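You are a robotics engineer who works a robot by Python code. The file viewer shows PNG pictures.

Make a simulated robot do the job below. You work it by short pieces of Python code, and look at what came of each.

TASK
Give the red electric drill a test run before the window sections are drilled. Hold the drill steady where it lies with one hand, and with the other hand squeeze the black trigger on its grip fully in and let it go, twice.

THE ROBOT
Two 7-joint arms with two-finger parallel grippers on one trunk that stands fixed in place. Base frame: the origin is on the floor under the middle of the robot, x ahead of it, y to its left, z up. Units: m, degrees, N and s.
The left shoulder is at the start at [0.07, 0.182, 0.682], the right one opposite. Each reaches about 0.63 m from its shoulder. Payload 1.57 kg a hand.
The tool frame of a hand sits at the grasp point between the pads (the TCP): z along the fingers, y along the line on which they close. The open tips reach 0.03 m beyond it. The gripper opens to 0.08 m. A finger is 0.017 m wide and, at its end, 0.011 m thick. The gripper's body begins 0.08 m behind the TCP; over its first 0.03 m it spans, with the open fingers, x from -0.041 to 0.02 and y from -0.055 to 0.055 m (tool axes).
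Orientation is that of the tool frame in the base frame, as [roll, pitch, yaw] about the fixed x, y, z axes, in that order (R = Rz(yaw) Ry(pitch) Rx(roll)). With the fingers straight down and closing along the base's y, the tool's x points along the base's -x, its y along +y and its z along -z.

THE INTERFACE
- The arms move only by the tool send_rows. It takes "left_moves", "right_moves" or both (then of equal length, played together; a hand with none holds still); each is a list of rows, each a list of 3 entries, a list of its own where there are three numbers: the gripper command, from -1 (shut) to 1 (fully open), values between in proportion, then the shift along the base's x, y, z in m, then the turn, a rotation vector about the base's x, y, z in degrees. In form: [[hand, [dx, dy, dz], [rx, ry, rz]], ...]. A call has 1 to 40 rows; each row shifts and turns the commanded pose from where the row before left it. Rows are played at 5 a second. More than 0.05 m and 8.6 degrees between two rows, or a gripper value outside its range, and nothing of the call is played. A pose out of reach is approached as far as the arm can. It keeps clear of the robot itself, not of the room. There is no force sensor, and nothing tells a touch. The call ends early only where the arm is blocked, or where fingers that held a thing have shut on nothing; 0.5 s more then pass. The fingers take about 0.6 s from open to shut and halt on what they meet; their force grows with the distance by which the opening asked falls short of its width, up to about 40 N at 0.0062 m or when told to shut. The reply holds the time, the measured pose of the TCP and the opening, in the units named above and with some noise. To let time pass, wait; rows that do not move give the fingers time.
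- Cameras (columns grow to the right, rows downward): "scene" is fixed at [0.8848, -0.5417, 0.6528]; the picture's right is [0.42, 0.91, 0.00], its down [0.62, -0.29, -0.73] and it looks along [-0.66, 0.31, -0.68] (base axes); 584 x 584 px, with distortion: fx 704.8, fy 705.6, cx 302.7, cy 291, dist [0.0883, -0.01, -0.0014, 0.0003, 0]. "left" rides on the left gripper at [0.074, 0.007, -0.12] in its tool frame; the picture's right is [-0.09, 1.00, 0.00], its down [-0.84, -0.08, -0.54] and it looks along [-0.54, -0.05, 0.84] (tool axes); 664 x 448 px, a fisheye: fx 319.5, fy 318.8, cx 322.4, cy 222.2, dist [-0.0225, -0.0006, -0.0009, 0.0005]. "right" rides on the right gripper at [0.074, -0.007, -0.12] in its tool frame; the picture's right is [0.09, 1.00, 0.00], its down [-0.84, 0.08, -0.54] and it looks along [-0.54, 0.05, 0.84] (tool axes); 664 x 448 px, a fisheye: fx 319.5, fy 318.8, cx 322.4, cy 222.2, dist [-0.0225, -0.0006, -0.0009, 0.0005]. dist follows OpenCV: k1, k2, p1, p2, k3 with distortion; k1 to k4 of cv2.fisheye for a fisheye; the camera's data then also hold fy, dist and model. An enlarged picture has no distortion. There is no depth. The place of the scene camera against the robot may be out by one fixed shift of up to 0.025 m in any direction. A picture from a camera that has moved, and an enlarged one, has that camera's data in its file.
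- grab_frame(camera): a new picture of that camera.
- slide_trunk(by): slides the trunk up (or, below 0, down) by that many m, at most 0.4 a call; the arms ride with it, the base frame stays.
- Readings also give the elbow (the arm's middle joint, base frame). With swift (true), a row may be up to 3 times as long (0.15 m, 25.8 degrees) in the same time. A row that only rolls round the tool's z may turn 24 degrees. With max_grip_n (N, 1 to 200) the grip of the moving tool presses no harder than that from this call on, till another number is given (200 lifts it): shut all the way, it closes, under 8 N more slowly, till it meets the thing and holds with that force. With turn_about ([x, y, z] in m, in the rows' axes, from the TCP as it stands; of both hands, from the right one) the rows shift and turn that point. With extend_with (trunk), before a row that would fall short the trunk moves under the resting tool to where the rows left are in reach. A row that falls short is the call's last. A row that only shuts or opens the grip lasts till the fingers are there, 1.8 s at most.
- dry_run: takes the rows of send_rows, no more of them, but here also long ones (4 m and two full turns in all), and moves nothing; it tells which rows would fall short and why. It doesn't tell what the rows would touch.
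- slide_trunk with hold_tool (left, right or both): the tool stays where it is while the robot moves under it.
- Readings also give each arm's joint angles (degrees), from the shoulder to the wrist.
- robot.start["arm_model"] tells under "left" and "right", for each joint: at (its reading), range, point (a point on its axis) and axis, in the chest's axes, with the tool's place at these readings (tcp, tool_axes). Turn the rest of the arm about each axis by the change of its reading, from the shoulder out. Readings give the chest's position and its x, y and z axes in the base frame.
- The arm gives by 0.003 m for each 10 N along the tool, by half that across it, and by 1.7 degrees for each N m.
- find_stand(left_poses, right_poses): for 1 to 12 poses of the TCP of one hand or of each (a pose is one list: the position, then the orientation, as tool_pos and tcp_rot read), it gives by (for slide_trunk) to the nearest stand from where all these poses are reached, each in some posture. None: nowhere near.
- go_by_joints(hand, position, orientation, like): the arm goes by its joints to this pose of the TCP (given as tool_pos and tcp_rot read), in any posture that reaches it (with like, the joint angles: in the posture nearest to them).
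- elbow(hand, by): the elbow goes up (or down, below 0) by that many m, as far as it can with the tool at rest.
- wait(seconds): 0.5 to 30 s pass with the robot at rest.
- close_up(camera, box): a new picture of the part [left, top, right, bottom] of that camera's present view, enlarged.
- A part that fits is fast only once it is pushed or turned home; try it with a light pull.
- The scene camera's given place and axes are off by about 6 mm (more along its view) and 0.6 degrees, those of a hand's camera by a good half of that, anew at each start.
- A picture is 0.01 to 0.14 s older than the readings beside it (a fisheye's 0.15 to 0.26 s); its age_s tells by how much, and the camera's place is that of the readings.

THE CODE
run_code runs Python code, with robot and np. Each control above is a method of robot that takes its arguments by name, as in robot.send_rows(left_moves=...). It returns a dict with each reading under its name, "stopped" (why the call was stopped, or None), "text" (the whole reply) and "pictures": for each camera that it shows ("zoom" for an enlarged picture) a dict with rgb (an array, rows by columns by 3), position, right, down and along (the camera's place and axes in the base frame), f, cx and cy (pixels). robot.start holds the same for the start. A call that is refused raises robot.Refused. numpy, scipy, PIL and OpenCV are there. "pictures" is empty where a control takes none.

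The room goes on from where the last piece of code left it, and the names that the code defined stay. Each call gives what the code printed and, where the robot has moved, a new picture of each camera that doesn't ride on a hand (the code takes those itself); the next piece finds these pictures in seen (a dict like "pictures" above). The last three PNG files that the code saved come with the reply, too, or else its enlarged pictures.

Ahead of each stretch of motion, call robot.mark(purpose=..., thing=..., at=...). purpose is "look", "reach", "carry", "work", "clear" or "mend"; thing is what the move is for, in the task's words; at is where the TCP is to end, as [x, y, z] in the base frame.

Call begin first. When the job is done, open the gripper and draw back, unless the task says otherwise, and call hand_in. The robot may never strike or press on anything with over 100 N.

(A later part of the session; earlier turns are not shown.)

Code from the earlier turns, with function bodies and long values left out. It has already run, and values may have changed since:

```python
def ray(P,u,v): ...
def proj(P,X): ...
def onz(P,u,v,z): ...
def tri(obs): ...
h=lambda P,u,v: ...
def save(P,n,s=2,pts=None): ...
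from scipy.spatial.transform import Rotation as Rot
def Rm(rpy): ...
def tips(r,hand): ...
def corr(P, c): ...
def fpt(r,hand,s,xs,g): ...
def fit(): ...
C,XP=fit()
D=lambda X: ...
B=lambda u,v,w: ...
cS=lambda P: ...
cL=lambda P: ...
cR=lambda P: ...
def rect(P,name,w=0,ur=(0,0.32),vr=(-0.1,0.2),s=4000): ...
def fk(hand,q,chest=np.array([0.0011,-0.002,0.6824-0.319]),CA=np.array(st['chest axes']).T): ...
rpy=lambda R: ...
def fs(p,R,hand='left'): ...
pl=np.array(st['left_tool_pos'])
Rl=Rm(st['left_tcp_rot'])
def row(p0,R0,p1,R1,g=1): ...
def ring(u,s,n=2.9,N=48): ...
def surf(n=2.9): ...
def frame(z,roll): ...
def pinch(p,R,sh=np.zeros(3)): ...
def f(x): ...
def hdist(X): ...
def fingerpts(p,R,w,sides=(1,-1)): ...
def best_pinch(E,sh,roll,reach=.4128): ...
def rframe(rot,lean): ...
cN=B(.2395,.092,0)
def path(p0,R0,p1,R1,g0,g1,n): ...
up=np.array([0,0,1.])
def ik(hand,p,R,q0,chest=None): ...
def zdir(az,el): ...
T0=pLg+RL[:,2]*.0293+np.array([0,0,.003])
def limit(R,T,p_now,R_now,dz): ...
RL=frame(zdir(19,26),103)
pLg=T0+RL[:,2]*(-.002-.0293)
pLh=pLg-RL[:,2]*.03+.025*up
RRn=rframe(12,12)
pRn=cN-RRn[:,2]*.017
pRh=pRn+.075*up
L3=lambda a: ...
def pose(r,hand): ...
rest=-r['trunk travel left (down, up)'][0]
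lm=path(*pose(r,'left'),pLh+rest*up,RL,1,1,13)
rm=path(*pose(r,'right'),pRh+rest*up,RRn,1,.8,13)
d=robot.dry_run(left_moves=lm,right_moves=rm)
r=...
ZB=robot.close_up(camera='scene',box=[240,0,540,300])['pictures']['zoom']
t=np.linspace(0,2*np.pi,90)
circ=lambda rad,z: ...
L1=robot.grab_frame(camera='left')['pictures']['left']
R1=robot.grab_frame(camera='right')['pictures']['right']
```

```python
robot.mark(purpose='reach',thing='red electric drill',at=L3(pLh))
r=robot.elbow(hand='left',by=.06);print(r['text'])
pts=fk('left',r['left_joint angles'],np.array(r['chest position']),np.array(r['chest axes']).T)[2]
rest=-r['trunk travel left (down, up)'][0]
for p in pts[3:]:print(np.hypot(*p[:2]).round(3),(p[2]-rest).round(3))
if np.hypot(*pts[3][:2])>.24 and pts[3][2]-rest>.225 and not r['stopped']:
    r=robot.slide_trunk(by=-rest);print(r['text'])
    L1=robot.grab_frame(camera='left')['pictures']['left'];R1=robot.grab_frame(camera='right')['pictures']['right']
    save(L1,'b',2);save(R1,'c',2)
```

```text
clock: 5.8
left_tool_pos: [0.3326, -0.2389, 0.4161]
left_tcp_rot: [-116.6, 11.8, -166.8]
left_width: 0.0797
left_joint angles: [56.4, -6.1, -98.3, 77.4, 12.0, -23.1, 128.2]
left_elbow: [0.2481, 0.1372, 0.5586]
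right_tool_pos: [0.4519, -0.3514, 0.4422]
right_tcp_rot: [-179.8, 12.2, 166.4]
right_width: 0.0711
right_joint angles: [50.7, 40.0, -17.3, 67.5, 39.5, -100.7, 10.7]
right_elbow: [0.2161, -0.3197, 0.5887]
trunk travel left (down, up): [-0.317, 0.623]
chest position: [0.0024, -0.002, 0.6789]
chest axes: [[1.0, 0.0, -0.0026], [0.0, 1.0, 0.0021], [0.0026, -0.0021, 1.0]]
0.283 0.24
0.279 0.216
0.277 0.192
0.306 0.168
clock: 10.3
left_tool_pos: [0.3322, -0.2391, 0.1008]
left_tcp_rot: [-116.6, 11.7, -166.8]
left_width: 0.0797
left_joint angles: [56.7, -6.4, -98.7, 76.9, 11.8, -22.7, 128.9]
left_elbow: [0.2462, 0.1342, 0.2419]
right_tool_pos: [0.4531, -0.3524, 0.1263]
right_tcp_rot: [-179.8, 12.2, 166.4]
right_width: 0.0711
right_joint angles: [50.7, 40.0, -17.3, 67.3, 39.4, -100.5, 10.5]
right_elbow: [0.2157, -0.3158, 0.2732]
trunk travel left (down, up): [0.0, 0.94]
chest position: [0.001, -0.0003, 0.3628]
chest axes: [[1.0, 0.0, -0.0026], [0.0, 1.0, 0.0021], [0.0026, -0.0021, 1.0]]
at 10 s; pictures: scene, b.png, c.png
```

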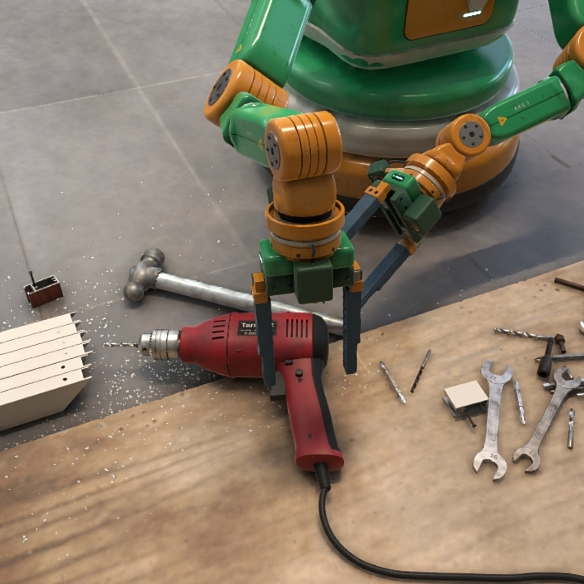

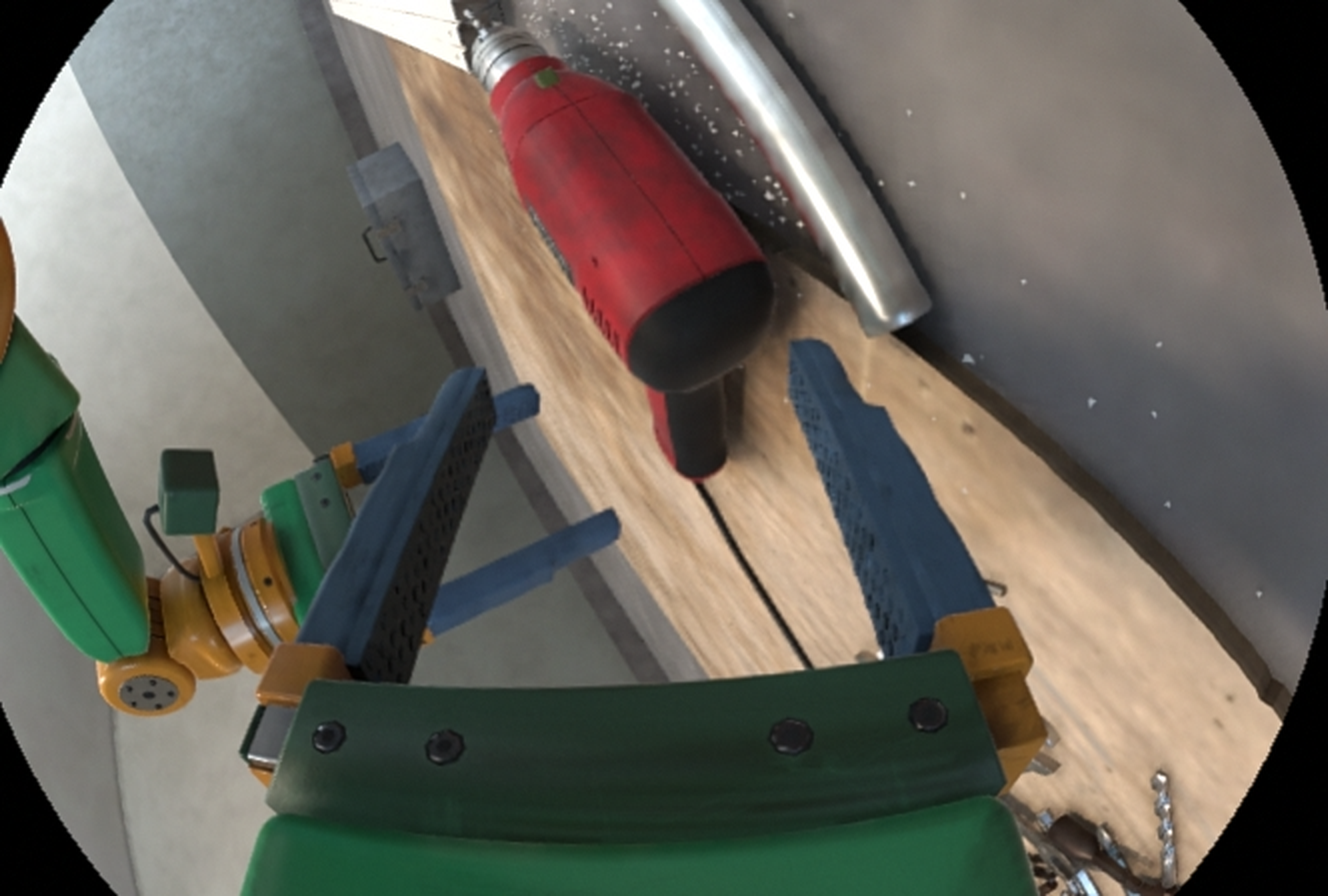

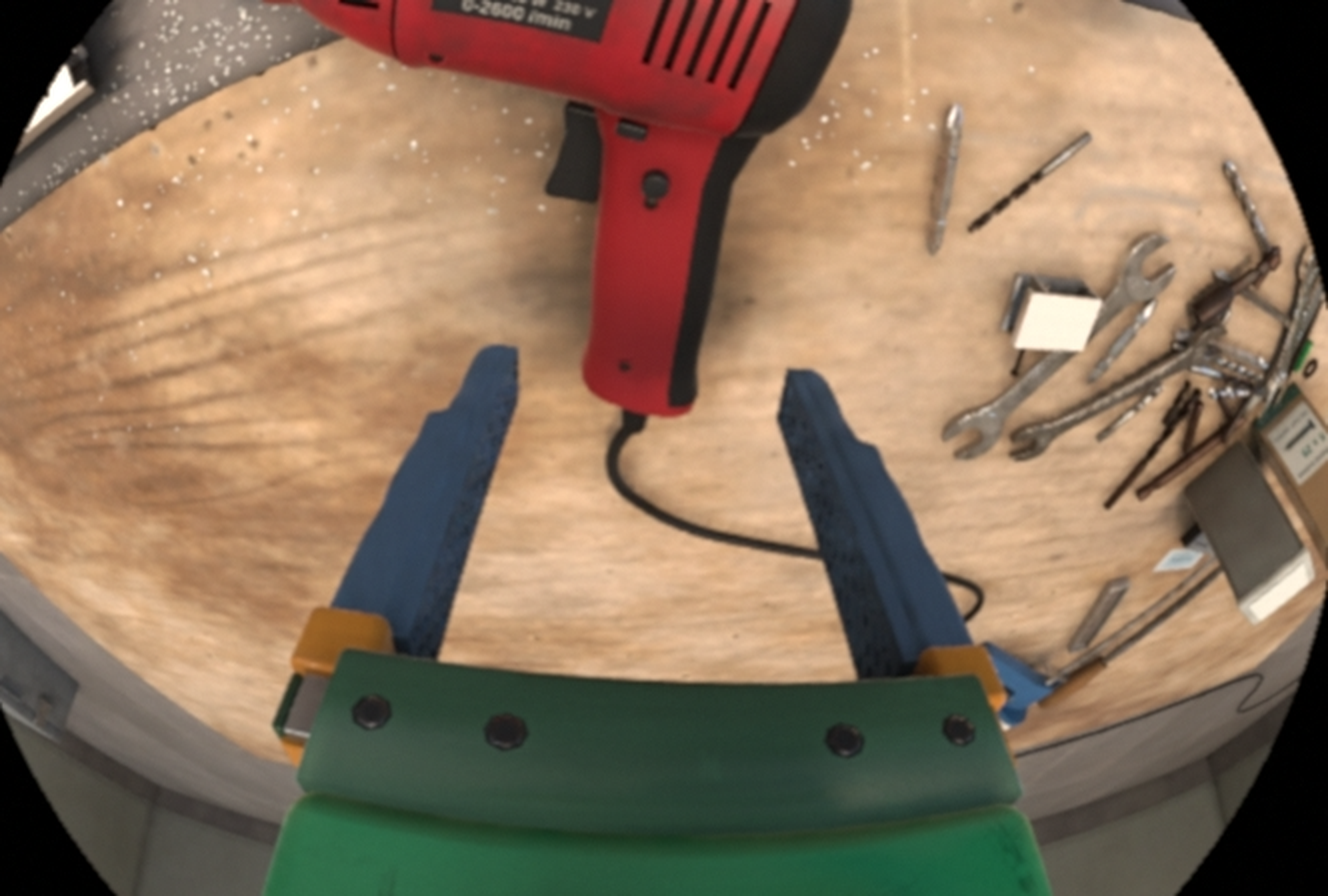

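```python
rH=r
pL,RLn=pose(r,'left')
for el in (23,26,29):
    for az in (16,19,22):
        R=frame(zdir(az,el),103);d=limit(R,T0,pL,RLn,0)
        print(el,az,round(d,4))
ZL3=robot.close_up(camera='left',box=[240,70,440,270])['pictures']['zoom']
ZR3=robot.close_up(camera='right',box=[220,0,440,220])['pictures']['zoom']
ZS4=robot.close_up(camera='scene',box=[240,230,400,390])['pictures']['zoom']
mp=ring(.2425,.975)+ring(.254,.85)+ring(.26,.63)+[XP[k] for k in list(XP)[:9]]
save(cL(ZL3),'a',pts=mp+tips(r,'right')+tips(r,'left'));save(cR(ZR3),'b',pts=mp+[B(.1967,.0723,.0053)]);save(cS(ZS4),'c',pts=tips(r,'right')+tips(r,'left'))
```

```text
23 16 -0.0082
23 19 -0.0075
23 22 -0.0089
26 16 0.0016
26 19 0.0002
26 22 -0.0005
29 16 0.0016
29 19 0.0016
29 22 0.0002
at 10 s; pictures: scene, a.png, b.png, c.png
```

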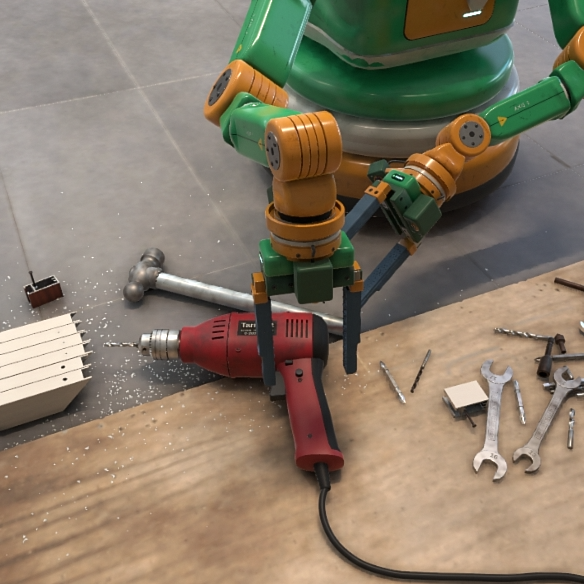

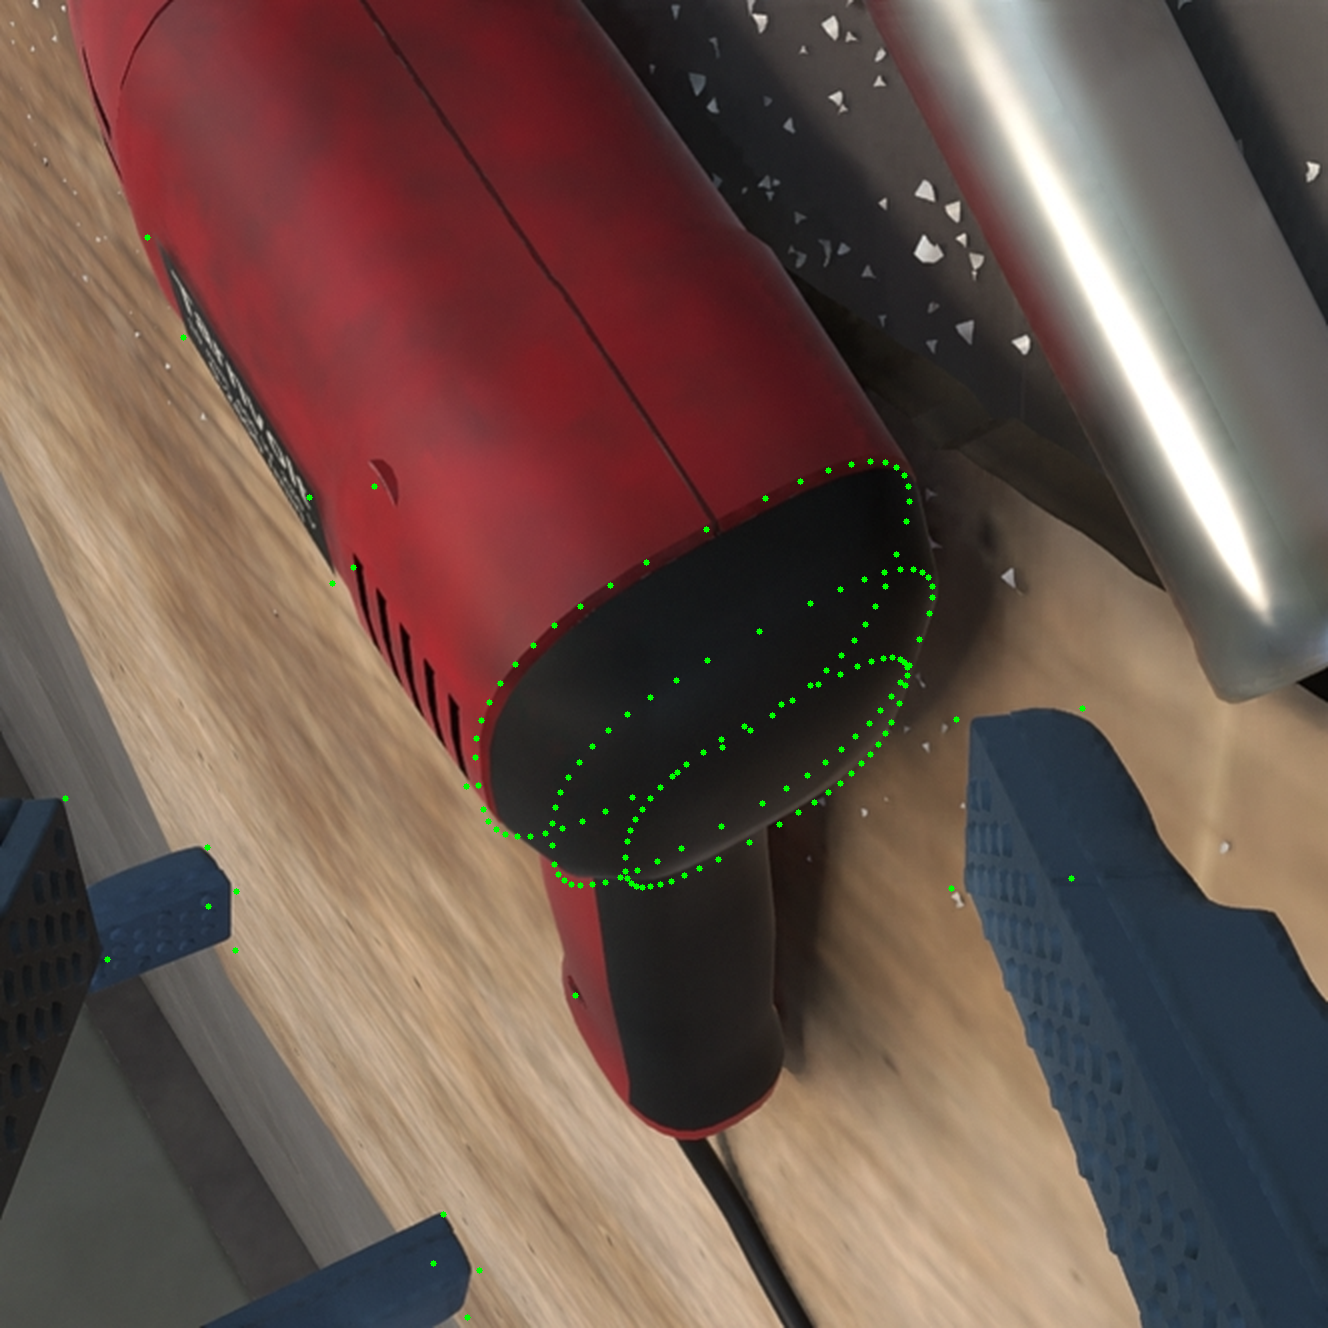

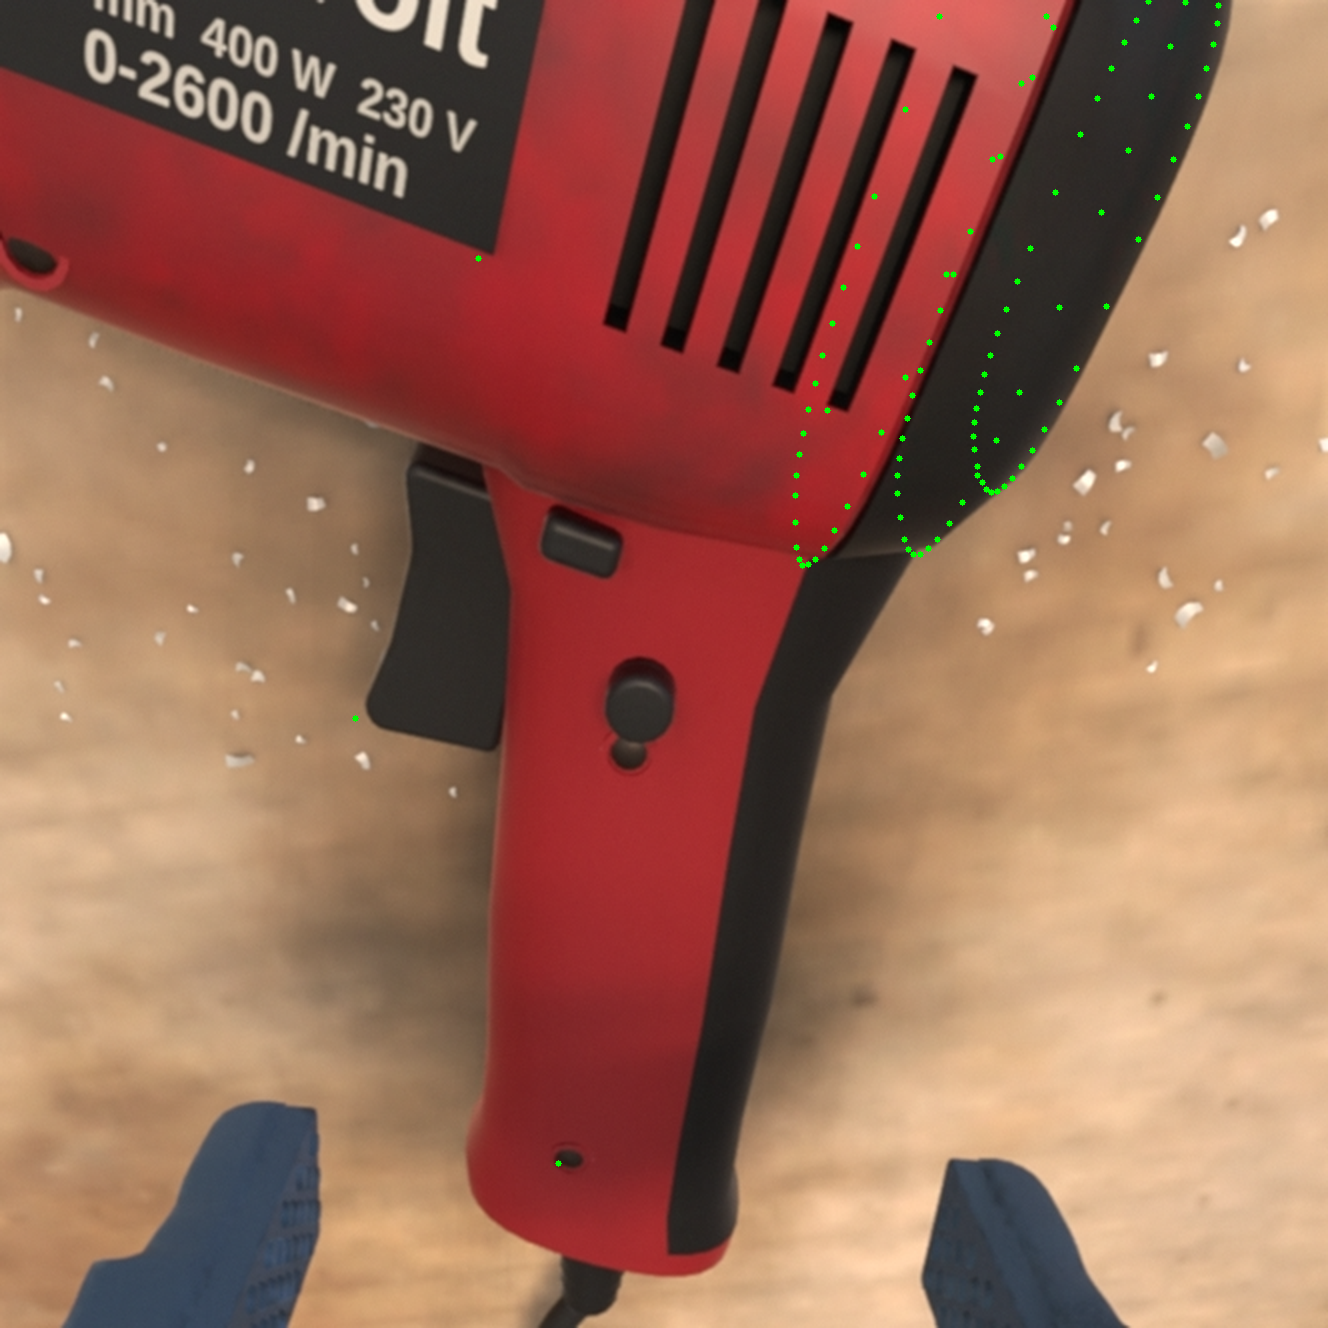

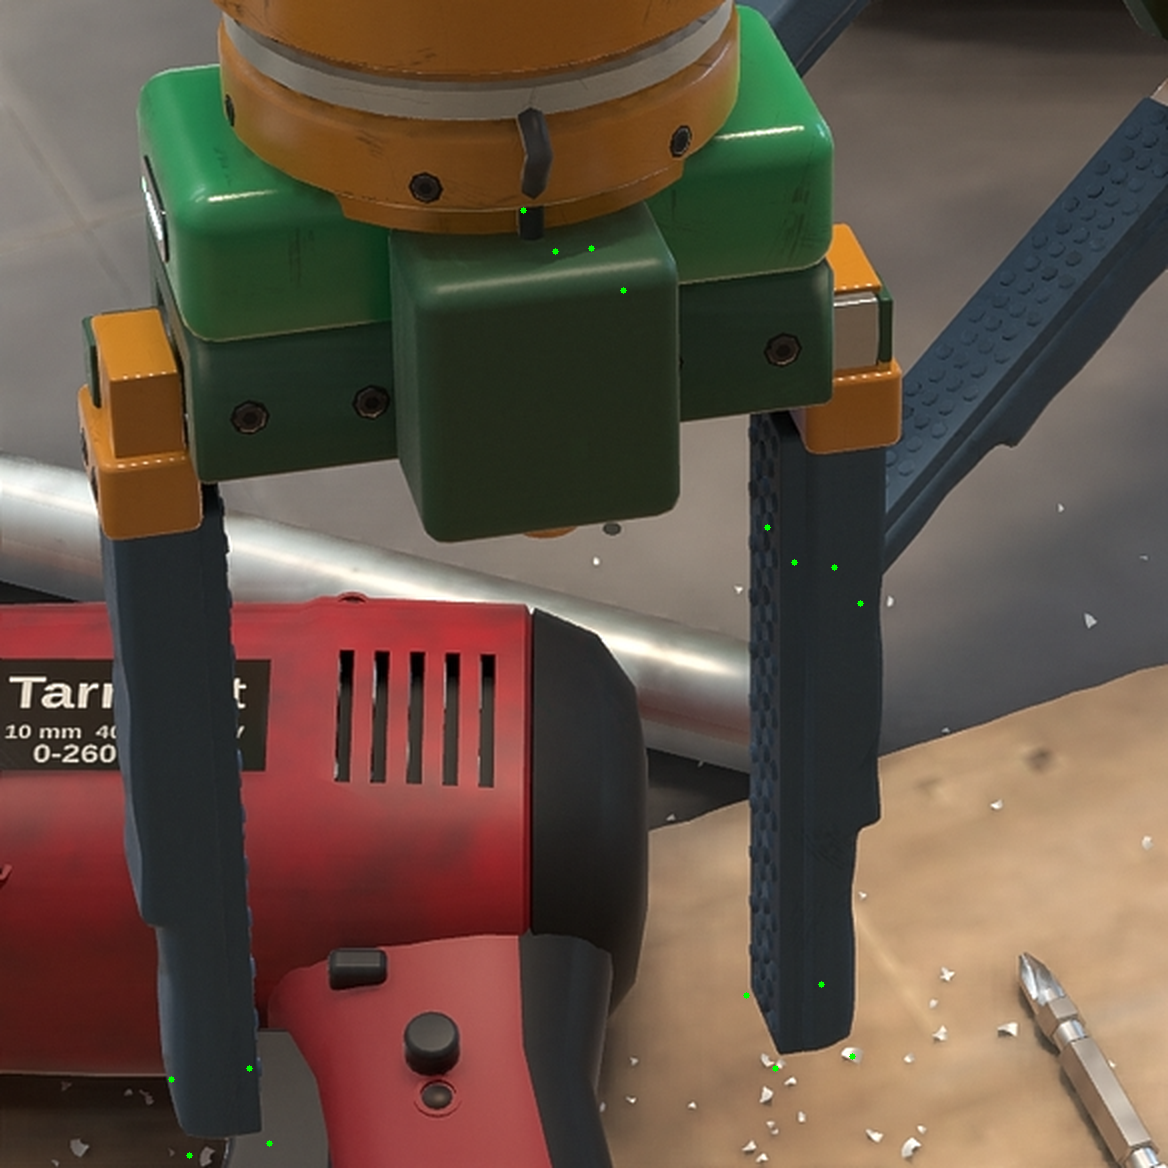

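```python
zr=zdir(18,27.5);E1=T0-zr*.4421
def cand(sh,roll,a,el=27.5,az=18):
    R=frame(zdir(az,el),roll);b=0
    for it in range(3):
        T=T0+a*R[:,0]+b*R[:,1];T=E1+(T-E1)/np.linalg.norm(T-E1)*.4421;p=T-R[:,2]*.0293;g=pinch(p,R,sh)
        if g is None:return None
        b+=g['off']
    fp=fingerpts(p,R,g['w']+.005);g.update(p=p,R=R,h=hdist(fp).min(),z=fp[:,2].min());return g
for sh in ([0,0,0],[-.002,.009,0],[-.002,.012,0]):
  sh=np.array(sh);print(sh)
  for roll in (75,90,100):
    for a in np.arange(-.016,.0041,.004):
        g=cand(sh,roll,a)
        if g:print('  ',roll,round(a,3),'w %.3f depth %.4f hammer %.4f zmin %.4f'%(g['w'],g['depth'],g['h'],g['z']),g['ang'].round(0),g['a'],g['b'],g['p'])
```

```text
th 0.0045 hammer 0.0215 zmin 0.0289 [70. 45.] [ 0.2563 -0.0272 -0.0013] [ 0.2533 -0.014   0.0264] [ 0.3615 -0.264   0.0692]
   75 -0.012 w 0.033 depth 0.0056 hammer 0.0197 zmin 0.0277 [72. 62.] [ 0.254  -0.0302 -0.0029] [ 0.254  -0.013   0.0264] [ 0.3576 -0.2654  0.0692]
   75 -0.008 w 0.033 depth 0.0059 hammer 0.0204 zmin 0.0286 [71. 46.] [ 0.254  -0.0302 -0.0029] [ 0.2526 -0.0141  0.0267] [ 0.3541 -0.2671  0.07  ]
   75 -0.004 w 0.034 depth 0.0060 hammer 0.0205 zmin 0.0289 [71. 46.] [ 0.254  -0.0301 -0.0036] [ 0.2526 -0.0141  0.0267] [ 0.3505 -0.2687  0.0707]
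   75 0.0 w 0.034 depth 0.0060 hammer 0.0210 zmin 0.0298 [70. 47.] [ 0.254  -0.0301 -0.0036] [ 0.2511 -0.0152  0.0269] [ 0.3469 -0.2704  0.0716]
   75 0.004 w 0.033 depth 0.0060 hammer 0.0215 zmin 0.0313 [65. 49.] [ 0.2533 -0.0304 -0.0029] [ 0.249  -0.0174  0.0272] [ 0.3434 -0.272   0.0726]
   90 -0.016 w 0.031 depth 0.0055 hammer 0.0237 zmin 0.0320 [67. 51.] [ 0.2572 -0.026  -0.0012] [ 0.2482 -0.0184  0.0271] [ 0.3593 -0.266   0.0715]
   90 -0.012 w 0.033 depth 0.0059 hammer 0.0222 zmin 0.0308 [67. 54.] [ 0.2549 -0.029  -0.0027] [ 0.2454 -0.0208  0.0273] [ 0.3555 -0.2671  0.0711]
   90 -0.008 w 0.033 depth 0.0060 hammer 0.0210 zmin 0.0301 [66. 57.] [ 0.254  -0.0301 -0.0036] [ 0.2432 -0.0231  0.0271] [ 0.3517 -0.2683  0.0707]
   90 -0.004 w 0.034 depth 0.0060 hammer 0.0199 zmin 0.0301 [67. 56.] [ 0.254  -0.0301 -0.0036] [ 0.2439 -0.0221  0.0274] [ 0.3479 -0.2696  0.0708]
   90 0.0 w 0.034 depth 0.0061 hammer 0.0188 zmin 0.0301 [67. 56.] [ 0.254  -0.0301 -0.0036] [ 0.2439 -0.0221  0.0274] [ 0.3441 -0.2709  0.0708]
   90 0.004 w 0.034 depth 0.0054 hammer 0.0177 zmin 0.0301 [67. 56.] [ 0.254  -0.0301 -0.0036] [ 0.2439 -0.0221  0.0274] [ 0.3403 -0.2721  0.0708]
   100 -0.016 w 0.031 depth 0.0058 hammer 0.0247 zmin 0.0325 [66. 56.] [ 0.2586 -0.0242 -0.0006] [ 0.2447 -0.0219  0.0271] [ 0.3578 -0.2673  0.0729]
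   100 -0.012 w 0.033 depth 0.0059 hammer 0.0228 zmin 0.0311 [66. 57.] [ 0.2554 -0.0284 -0.0027] [ 0.2432 -0.0231  0.0271] [ 0.354  -0.2682  0.0721]
   100 -0.008 w 0.033 depth 0.0060 hammer 0.0216 zmin 0.0301 [66. 57.] [ 0.254  -0.0301 -0.0036] [ 0.2432 -0.0231  0.0271] [ 0.3502 -0.2691  0.0713]
   100 -0.004 w 0.033 depth 0.0061 hammer 0.0202 zmin 0.0294 [66. 57.] [ 0.2545 -0.0295 -0.0035] [ 0.2432 -0.0231  0.0271] [ 0.3464 -0.27    0.0706]
   100 0.0 w 0.033 depth 0.0060 hammer 0.0184 zmin 0.0288 [66. 57.] [ 0.2545 -0.0295 -0.0035] [ 0.2432 -0.0231  0.0271] [ 0.3425 -0.271   0.07  ]
   100 0.004 w 0.032 depth 0.0047 hammer 0.0167 zmin 0.0282 [66. 48.] [ 0.2545 -0.0295 -0.0035] [ 0.2417 -0.0258  0.0258] [ 0.3387 -0.2717  0.069 ]
[-0.002  0.009  0.   ]
   75 -0.016 w 0.052 depth 0.0132 hammer 0.0057 zmin 0.0130 [37. 38.] [ 0.2533 -0.0271 -0.0178] [ 0.2454 -0.0071  0.0301] [ 0.3586 -0.2615  0.0626]
   75 -0.012 w 0.053 depth 0.0141 hammer 0.0054 zmin 0.0136 [51. 39.] [ 0.254  -0.0265 -0.0183] [ 0.2425 -0.0092  0.031 ] [ 0.3551 -0.2632  0.0635]
   75 -0.008 w 0.053 depth 0.0142 hammer 0.0053 zmin 0.0145 [51. 39.] [ 0.254  -0.0265 -0.0183] [ 0.2425 -0.0092  0.031 ] [ 0.3516 -0.265   0.0644]
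   75 -0.004 w 0.053 depth 0.0143 hammer 0.0053 zmin 0.0154 [51. 39.] [ 0.254  -0.0265 -0.0183] [ 0.2432 -0.0082  0.0308] [ 0.3481 -0.2667  0.0653]
   75 0.0 w 0.053 depth 0.0143 hammer 0.0059 zmin 0.0169 [41. 38.] [ 0.2504 -0.0289 -0.0169] [ 0.2432 -0.0082  0.0308] [ 0.3447 -0.2684  0.0665]
   75 0.004 w 0.051 depth 0.0140 hammer 0.0071 zmin 0.0188 [47. 30.] [ 0.2475 -0.0309 -0.0151] [ 0.2417 -0.0102  0.0309] [ 0.3413 -0.2702  0.0678]
   90 -0.016 w 0.052 depth 0.0140 hammer 0.0080 zmin 0.0162 [49. 40.] [ 0.2558 -0.0244 -0.0168] [ 0.2425 -0.0092  0.031 ] [ 0.3583 -0.2628  0.0649]
   90 -0.012 w 0.053 depth 0.0141 hammer 0.0057 zmin 0.0150 [51. 39.] [ 0.254  -0.0265 -0.0183] [ 0.2425 -0.0092  0.031 ] [ 0.3545 -0.2639  0.0643]
   90 -0.008 w 0.053 depth 0.0142 hammer 0.0046 zmin 0.0150 [51. 39.] [ 0.254  -0.0265 -0.0183] [ 0.2425 -0.0092  0.031 ] [ 0.3507 -0.2652  0.0643]
   90 -0.004 w 0.053 depth 0.0143 hammer 0.0036 zmin 0.0150 [49. 29.] [ 0.254  -0.0265 -0.0183] [ 0.2385 -0.013   0.0305] [ 0.3469 -0.2665  0.0643]
   90 0.0 w 0.053 depth 0.0143 hammer 0.0025 zmin 0.0150 [49. 29.] [ 0.254  -0.0265 -0.0183] [ 0.2385 -0.013   0.0305] [ 0.3431 -0.2678  0.0643]
   90 0.004 w 0.052 depth 0.0133 hammer 0.0019 zmin 0.0155 [43. 31.] [ 0.2526 -0.0274 -0.0179] [ 0.2362 -0.0159  0.03  ] [ 0.3393 -0.269   0.0644]
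   100 -0.016 w 0.051 depth 0.0140 hammer 0.0100 zmin 0.0172 [44. 32.] [ 0.2586 -0.0204 -0.0157] [ 0.2362 -0.0168  0.0298] [ 0.358  -0.2636  0.0662]
   100 -0.012 w 0.052 depth 0.0141 hammer 0.0080 zmin 0.0160 [45. 33.] [ 0.2563 -0.0234 -0.0171] [ 0.2346 -0.0178  0.0295] [ 0.3542 -0.2646  0.0654]
   100 -0.008 w 0.052 depth 0.0142 hammer 0.0065 zmin 0.0150 [47. 33.] [ 0.254  -0.0265 -0.0183] [ 0.2346 -0.0178  0.0295] [ 0.3504 -0.2655  0.0646]
   100 -0.004 w 0.052 depth 0.0143 hammer 0.0048 zmin 0.0144 [47. 33.] [ 0.254  -0.0265 -0.0183] [ 0.2346 -0.0178  0.0295] [ 0.3466 -0.2665  0.064 ]
   100 0.0 w 0.052 depth 0.0143 hammer 0.0030 zmin 0.0138 [47. 33.] [ 0.254  -0.0265 -0.0183] [ 0.2346 -0.0178  0.0295] [ 0.3427 -0.2674  0.0633]
   100 0.004 w 0.052 depth 0.0129 hammer 0.0013 zmin 0.0132 [47. 36.] [ 0.254  -0.0265 -0.0183] [ 0.233  -0.0197  0.0289] [ 0.3389 -0.2683  0.0627]
[-0.002  0.012  0.   ]
   75 -0.016 w 0.056 depth 0.0161 hammer 0.0030 zmin 0.0106 [28. 37.] [ 0.2526 -0.0254 -0.0206] [ 0.2425 -0.0055  0.0311] [ 0.3582 -0.2612  0.0618]
   75 -0.012 w 0.056 depth 0.0167 hammer 0.0029 zmin 0.0115 [28. 37.] [ 0.2526 -0.0254 -0.0206] [ 0.2432 -0.0045  0.0309] [ 0.3548 -0.2629  0.0627]
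   75 -0.008 w 0.056 depth 0.0167 hammer 0.0028 zmin 0.0123 [28. 37.] [ 0.2526 -0.0254 -0.0206] [ 0.2432 -0.0045  0.0309] [ 0.3513 -0.2646  0.0636]
   75 -0.004 w 0.056 depth 0.0168 hammer 0.0028 zmin 0.0133 [30. 36.] [ 0.2511 -0.0264 -0.0203] [ 0.2432 -0.0045  0.0309] [ 0.3478 -0.2663  0.0645]
   75 0.0 w 0.056 depth 0.0168 hammer 0.0031 zmin 0.0145 [35. 27.] [ 0.249  -0.0282 -0.0195] [ 0.2409 -0.0064  0.0311] [ 0.3443 -0.268   0.0654]
   75 0.004 w 0.054 depth 0.0161 hammer 0.0038 zmin 0.0161 [41. 29.] [ 0.2454 -0.0307 -0.018 ] [ 0.2385 -0.0092  0.031 ] [ 0.3407 -0.2696  0.0663]
   90 -0.016 w 0.056 depth 0.0165 hammer 0.0037 zmin 0.0122 [44. 26.] [ 0.254  -0.0244 -0.0208] [ 0.2377 -0.0101  0.0309] [ 0.358  -0.2618  0.0629]
   90 -0.012 w 0.056 depth 0.0167 hammer 0.0027 zmin 0.0122 [44. 25.] [ 0.254  -0.0244 -0.0208] [ 0.2393 -0.0083  0.031 ] [ 0.3542 -0.2632  0.0629]
   90 -0.008 w 0.056 depth 0.0168 hammer 0.0016 zmin 0.0121 [45. 25.] [ 0.254  -0.0244 -0.0208] [ 0.2401 -0.0073  0.0311] [ 0.3505 -0.2645  0.0628]
   90 -0.004 w 0.056 depth 0.0168 hammer 0.0005 zmin 0.0121 [42. 29.] [ 0.254  -0.0244 -0.0208] [ 0.2346 -0.013   0.0305] [ 0.3467 -0.2658  0.0628]
   90 0.0 w 0.056 depth 0.0168 hammer -0.0006 zmin 0.0121 [42. 29.] [ 0.254  -0.0244 -0.0208] [ 0.2346 -0.013   0.0305] [ 0.3429 -0.267   0.0628]
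   90 0.004 w 0.054 depth 0.0155 hammer -0.0003 zmin 0.0134 [37. 31.] [ 0.2511 -0.0269 -0.0197] [ 0.233  -0.0149  0.0302] [ 0.3392 -0.2685  0.0633]
   100 -0.016 w 0.055 depth 0.0165 hammer 0.0075 zmin 0.0140 [38. 30.] [ 0.2572 -0.0199 -0.0189] [ 0.2338 -0.0149  0.0302] [ 0.3581 -0.2628  0.0646]
   100 -0.012 w 0.056 depth 0.0167 hammer 0.0051 zmin 0.0126 [39. 33.] [ 0.2549 -0.0228 -0.0206] [ 0.2306 -0.0178  0.0295] [ 0.3543 -0.2637  0.0638]
   100 -0.008 w 0.056 depth 0.0168 hammer 0.0033 zmin 0.0119 [39. 33.] [ 0.2549 -0.0228 -0.0206] [ 0.2306 -0.0178  0.0295] [ 0.3504 -0.2647  0.0632]
   100 -0.004 w 0.056 depth 0.0168 hammer 0.0016 zmin 0.0113 [39. 33.] [ 0.2549 -0.0228 -0.0206] [ 0.2306 -0.0178  0.0295] [ 0.3466 -0.2657  0.0625]
   100 0.0 w 0.056 depth 0.0167 hammer -0.0004 zmin 0.0105 [39. 33.] [ 0.2545 -0.0233 -0.021 ] [ 0.2306 -0.0178  0.0295] [ 0.3428 -0.2665  0.0618]
   100 0.004 w 0.056 depth 0.0152 hammer -0.0019 zmin 0.0101 [40. 34.] [ 0.254  -0.0244 -0.0208] [ 0.2298 -0.0187  0.0292] [ 0.3389 -0.2675  0.0613]
at 10 s; pictures: none, as the robot has not moved
```

```python
SH=np.array([-.002,.012,0]);g=cand(SH,90,-.014);RL=g['R'];pLg=g['p']+.0005*up;print(g)
pRn=B(.2403,.093,0)-RRn[:,2]*.017
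lm=path(*pose(r,'left'),pLg,RL,1,.57,9);rm=path(*pose(r,'right'),pRn,RRn,.8,.6,9)
for i,m in enumerate(lm):m[0]=[.8,.65][i] if i<2 else .57
p,R=pose(r,'left')
for m in lm:
    p=p+m[1];R=Rot.from_rotvec(m[2],degrees=True).as_matrix()@R;fp=fingerpts(p,R,(m[0]+1)*.04-.001);print(hdist(fp).min().round(4),fp[:,2].min().round(4),end=' | ')
d=robot.dry_run(left_moves=lm,right_moves=rm);print(d['text'])
if d['text'].startswith('every'):
    robot.mark(purpose='reach',thing='red electric drill',at=L3(pLg))
    r=robot.send_rows(left_moves=lm,right_moves=rm);print(r['text']);print(pLg,rpy(RL),pRn,rpy(RRn))
def look(pts=None):
    global ZLn,ZRn,ZSn
    ZLn=robot.close_up(camera='left',box=[200,70,460,330])['pictures']['zoom']
    ZRn=robot.close_up(camera='right',box=[200,30,440,270])['pictures']['zoom']
    ZSn=robot.close_up(camera='scene',box=[95,230,375,510])['pictures']['zoom']
    save(cL(ZLn),'a',pts=pts);save(cR(ZRn),'b',pts=pts);save(cS(ZSn),'c',pts=pts)
look()
```

```text
{'w': np.float64(0.05603747691428339), 'off': np.float64(-1.9636513769183406e-10), 'ang': array([44.0515, 25.7557]), 'a': array([ 0.254 , -0.0244, -0.0208]), 'b': array([ 0.2385, -0.0092,  0.031 ]), 'na': array([-0.0565,  0.9333, -0.3545]), 'nb': array([ 0.0198, -0.0327,  0.9993]), 'depth': np.float64(0.01661400949001448), 'p': array([ 0.3561, -0.2625,  0.0629]), 'R': array([[-0.9511, -0.1427,  0.2741],
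       [-0.309 ,  0.4391, -0.8436],
       [ 0.    , -0.887 , -0.4617]]), 'h': np.float64(0.003229325873132712), 'z': np.float64(0.012218548474416654)}
0.0225 0.0441 | 0.0215 0.0432 | 0.0182 0.0396 | 0.0135 0.0337 | 0.0102 0.0276 | 0.0075 0.0218 | 0.0053 0.0169 | 0.0038 0.0136 | 0.0033 0.0124 | every row is in reach
clock: 12.6
left_tool_pos: [0.356, -0.2623, 0.0623]
left_tcp_rot: [-117.5, 0.0, -162.0]
left_width: 0.0626
left_joint angles: [56.9, -20.7, -107.6, 45.2, 28.8, -4.2, 132.4]
left_elbow: [0.2283, 0.0857, 0.2484]
right_tool_pos: [0.4528, -0.3515, 0.0491]
right_tcp_rot: [180.0, 11.8, 166.3]
right_width: 0.065
right_joint angles: [43.8, 36.1, -18.2, 57.6, 37.0, -85.7, 7.7]
right_elbow: [0.2131, -0.3046, 0.2494]
left joints allow a turn about the tool's z of: [30.0, -10.0]
right joints allow a turn about the tool's z of: [210.0, -190.0]
trunk travel left (down, up): [0.0, 0.94]
chest position: [0.001, -0.0003, 0.3627]
chest axes: [[1.0, 0.0, -0.0027], [0.0, 1.0, 0.0023], [0.0027, -0.0023, 1.0]]
[ 0.3561 -0.2625  0.0634] [-117.50000000000001, 0.0, -162.0] [ 0.4539 -0.3519  0.0493] [-179.99999999999997, 12.000000000000004, 166.27784540196092]
at 13 s; pictures: scene, a.png, b.png, c.png
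```

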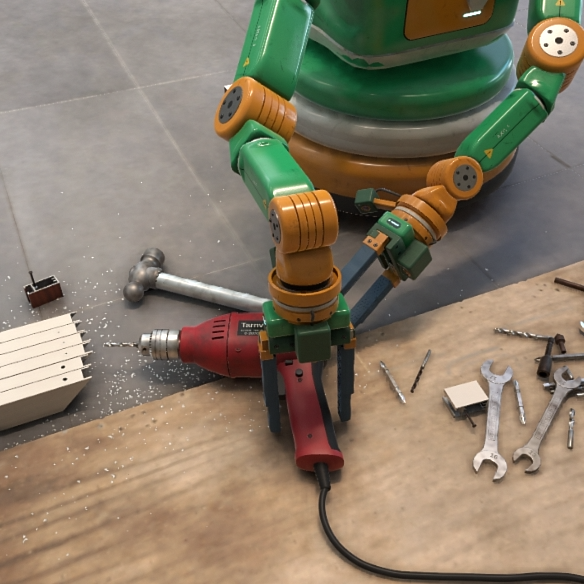

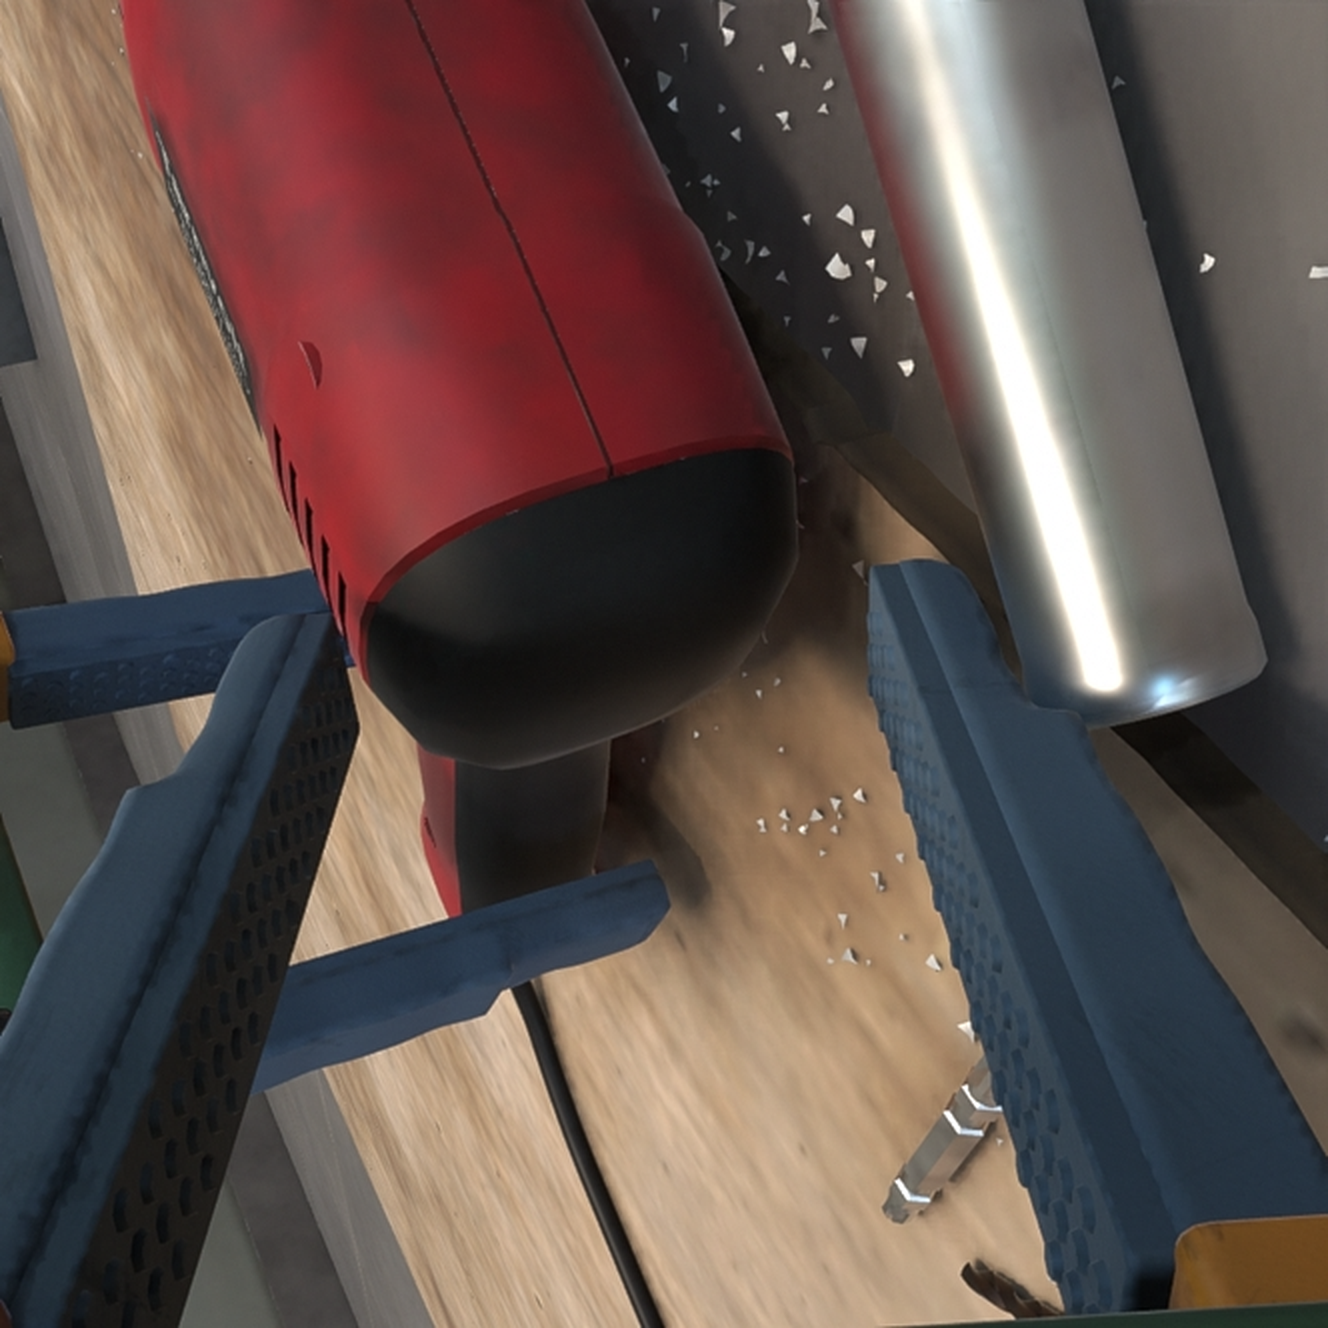

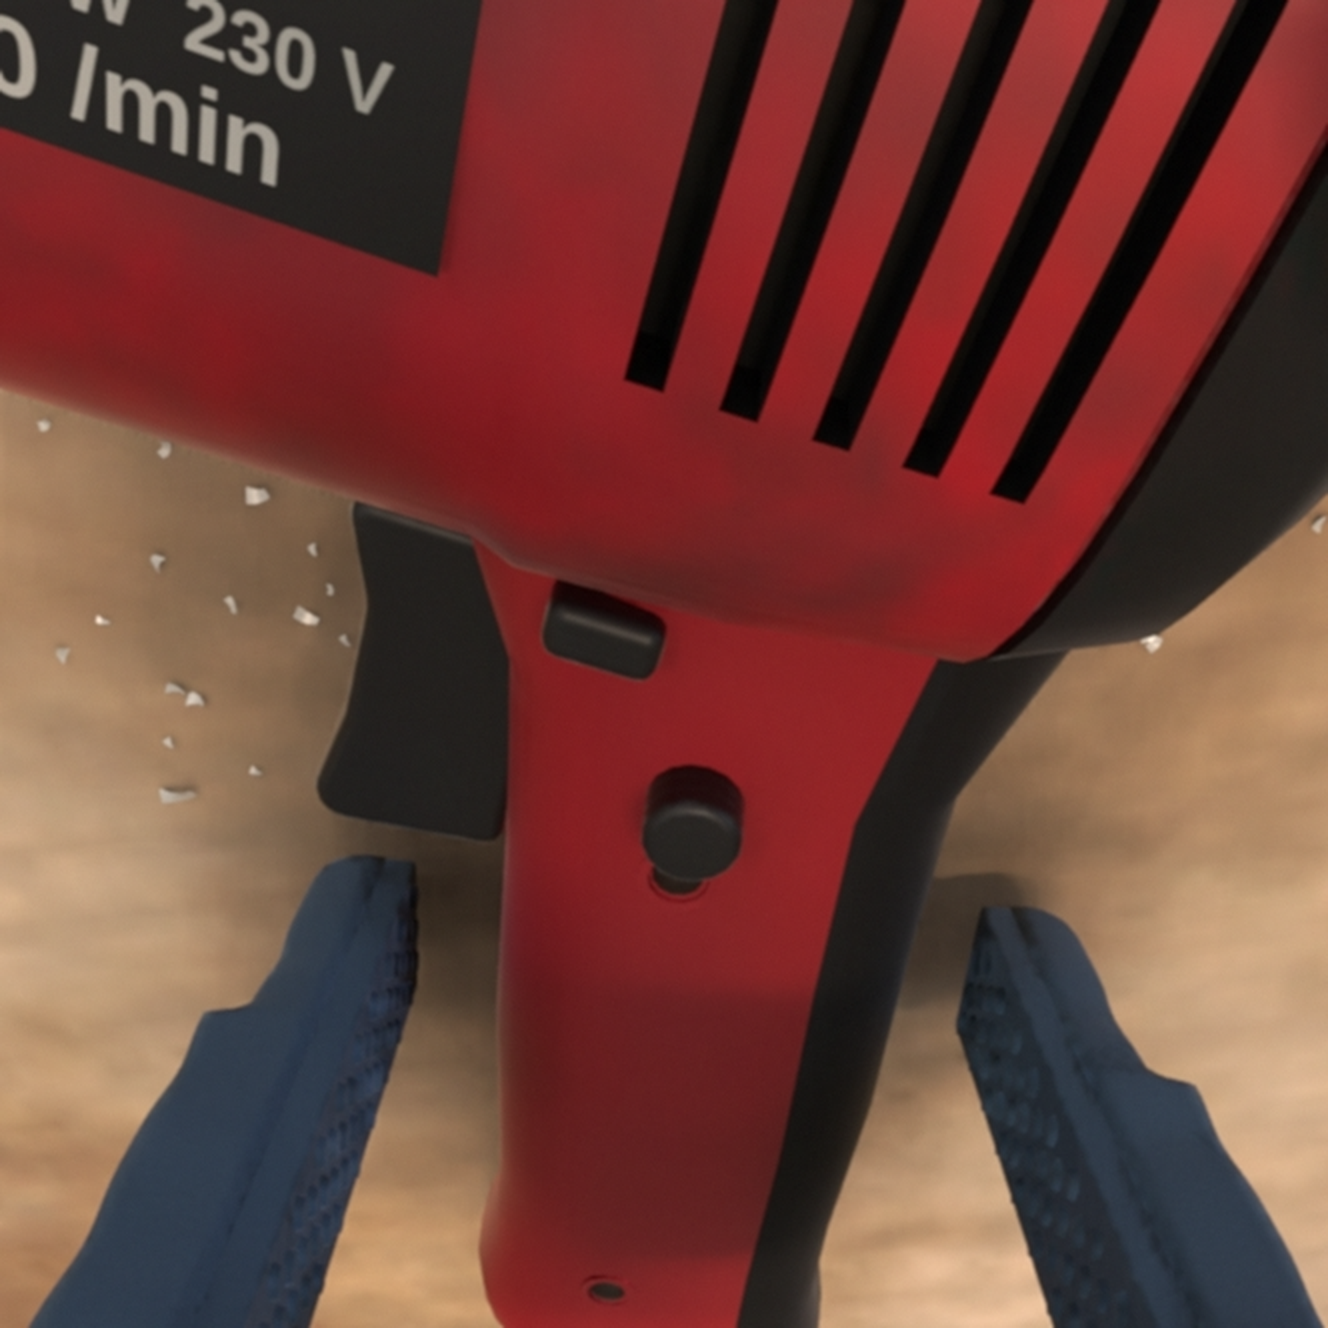

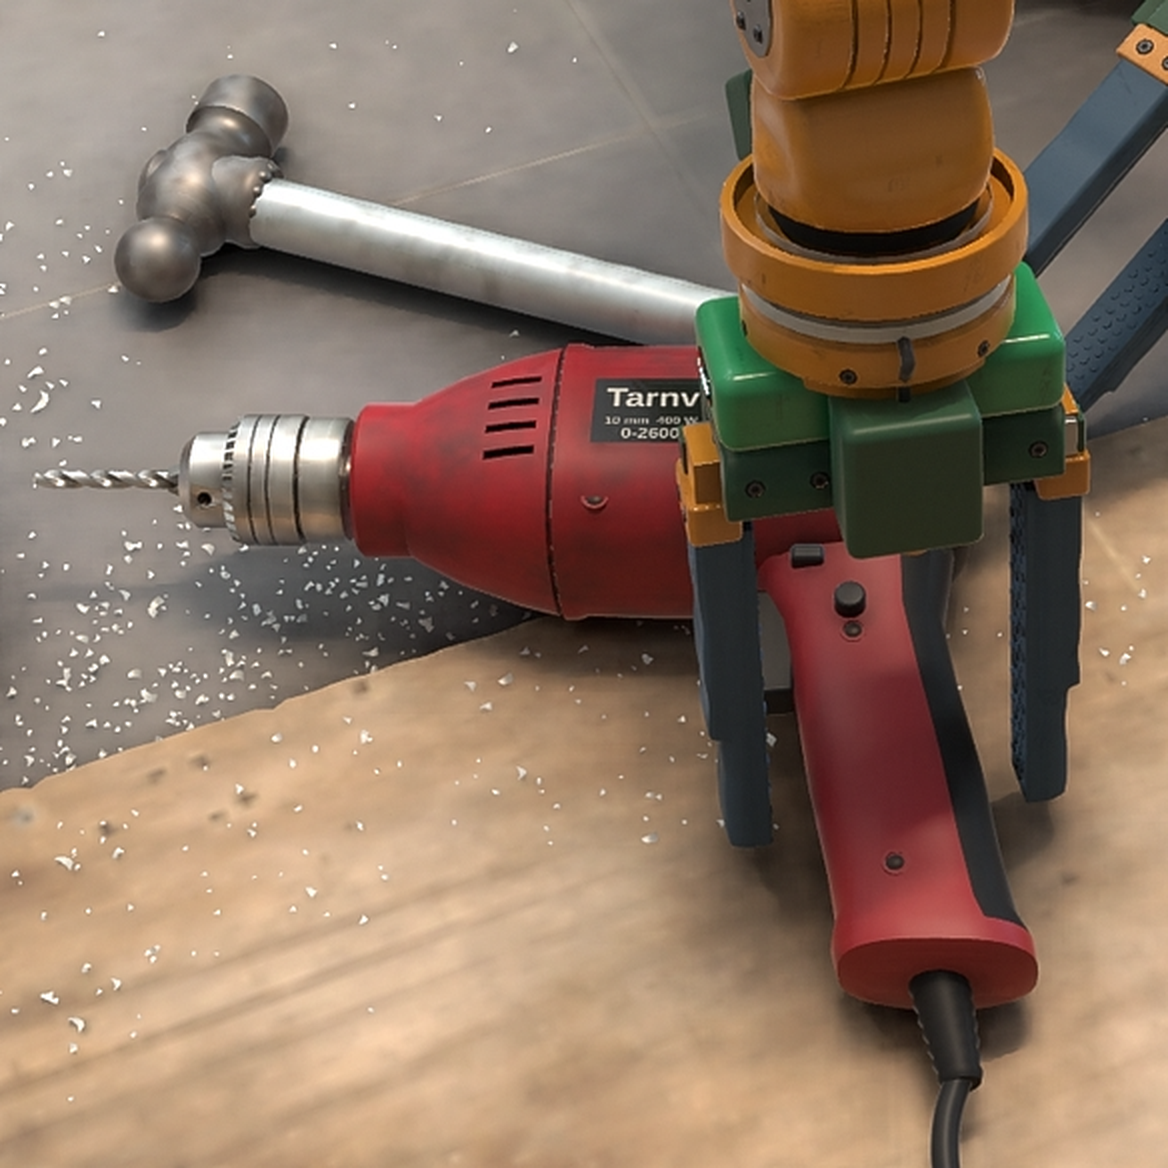

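```python
for d in (.001,.002,.003,.005):
    print(d,robot.dry_run(left_moves=[[.57,L3(RL[:,2]*d),[0,0,0]]])['text'][:110])
Z3=[0,0,0]
robot.mark(purpose='carry',thing='red electric drill (12 mm into the reach of the holding hand)',at=L3(pRn+SH))
r=robot.send_rows(right_moves=[[-1,Z3,Z3]]+path(pRn,RRn,pRn+SH+.0005*up,RRn,-1,-1,5));print(r['text'])
look()
```

```text
0.001 every row is in reach
0.002 every row is in reach
0.003 left hand would fall short: row 1 (row 1: the arm would meet the robot's body; short by 0.003 m and 0.0 degree
0.005 left hand would fall short: row 1 (row 1: the arm would meet the robot's body; short by 0.005 m and 0.0 degree
clock: 14.2
left_tool_pos: [0.356, -0.2622, 0.0622]
left_tcp_rot: [-117.5, 0.0, -162.0]
left_width: 0.0626
left_joint angles: [56.9, -20.7, -107.5, 45.3, 28.7, -4.3, 132.4]
left_elbow: [0.2283, 0.0857, 0.2484]
right_tool_pos: [0.4504, -0.3397, 0.0502]
right_tcp_rot: [-180.0, 11.6, 166.7]
right_width: 0.0435
right_joint angles: [42.0, 35.9, -18.2, 61.7, 36.9, -87.2, 10.0]
right_elbow: [0.2102, -0.3036, 0.2424]
right joints allow a turn about the tool's z of: [210.0, -190.0]
trunk travel left (down, up): [0.0, 0.94]
chest position: [0.001, -0.0004, 0.3628]
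chest axes: [[1.0, -0.0001, -0.0029], [0.0002, 1.0, 0.0023], [0.0029, -0.0023, 1.0]]
at 14 s; pictures: scene, a.png, b.png, c.png
```

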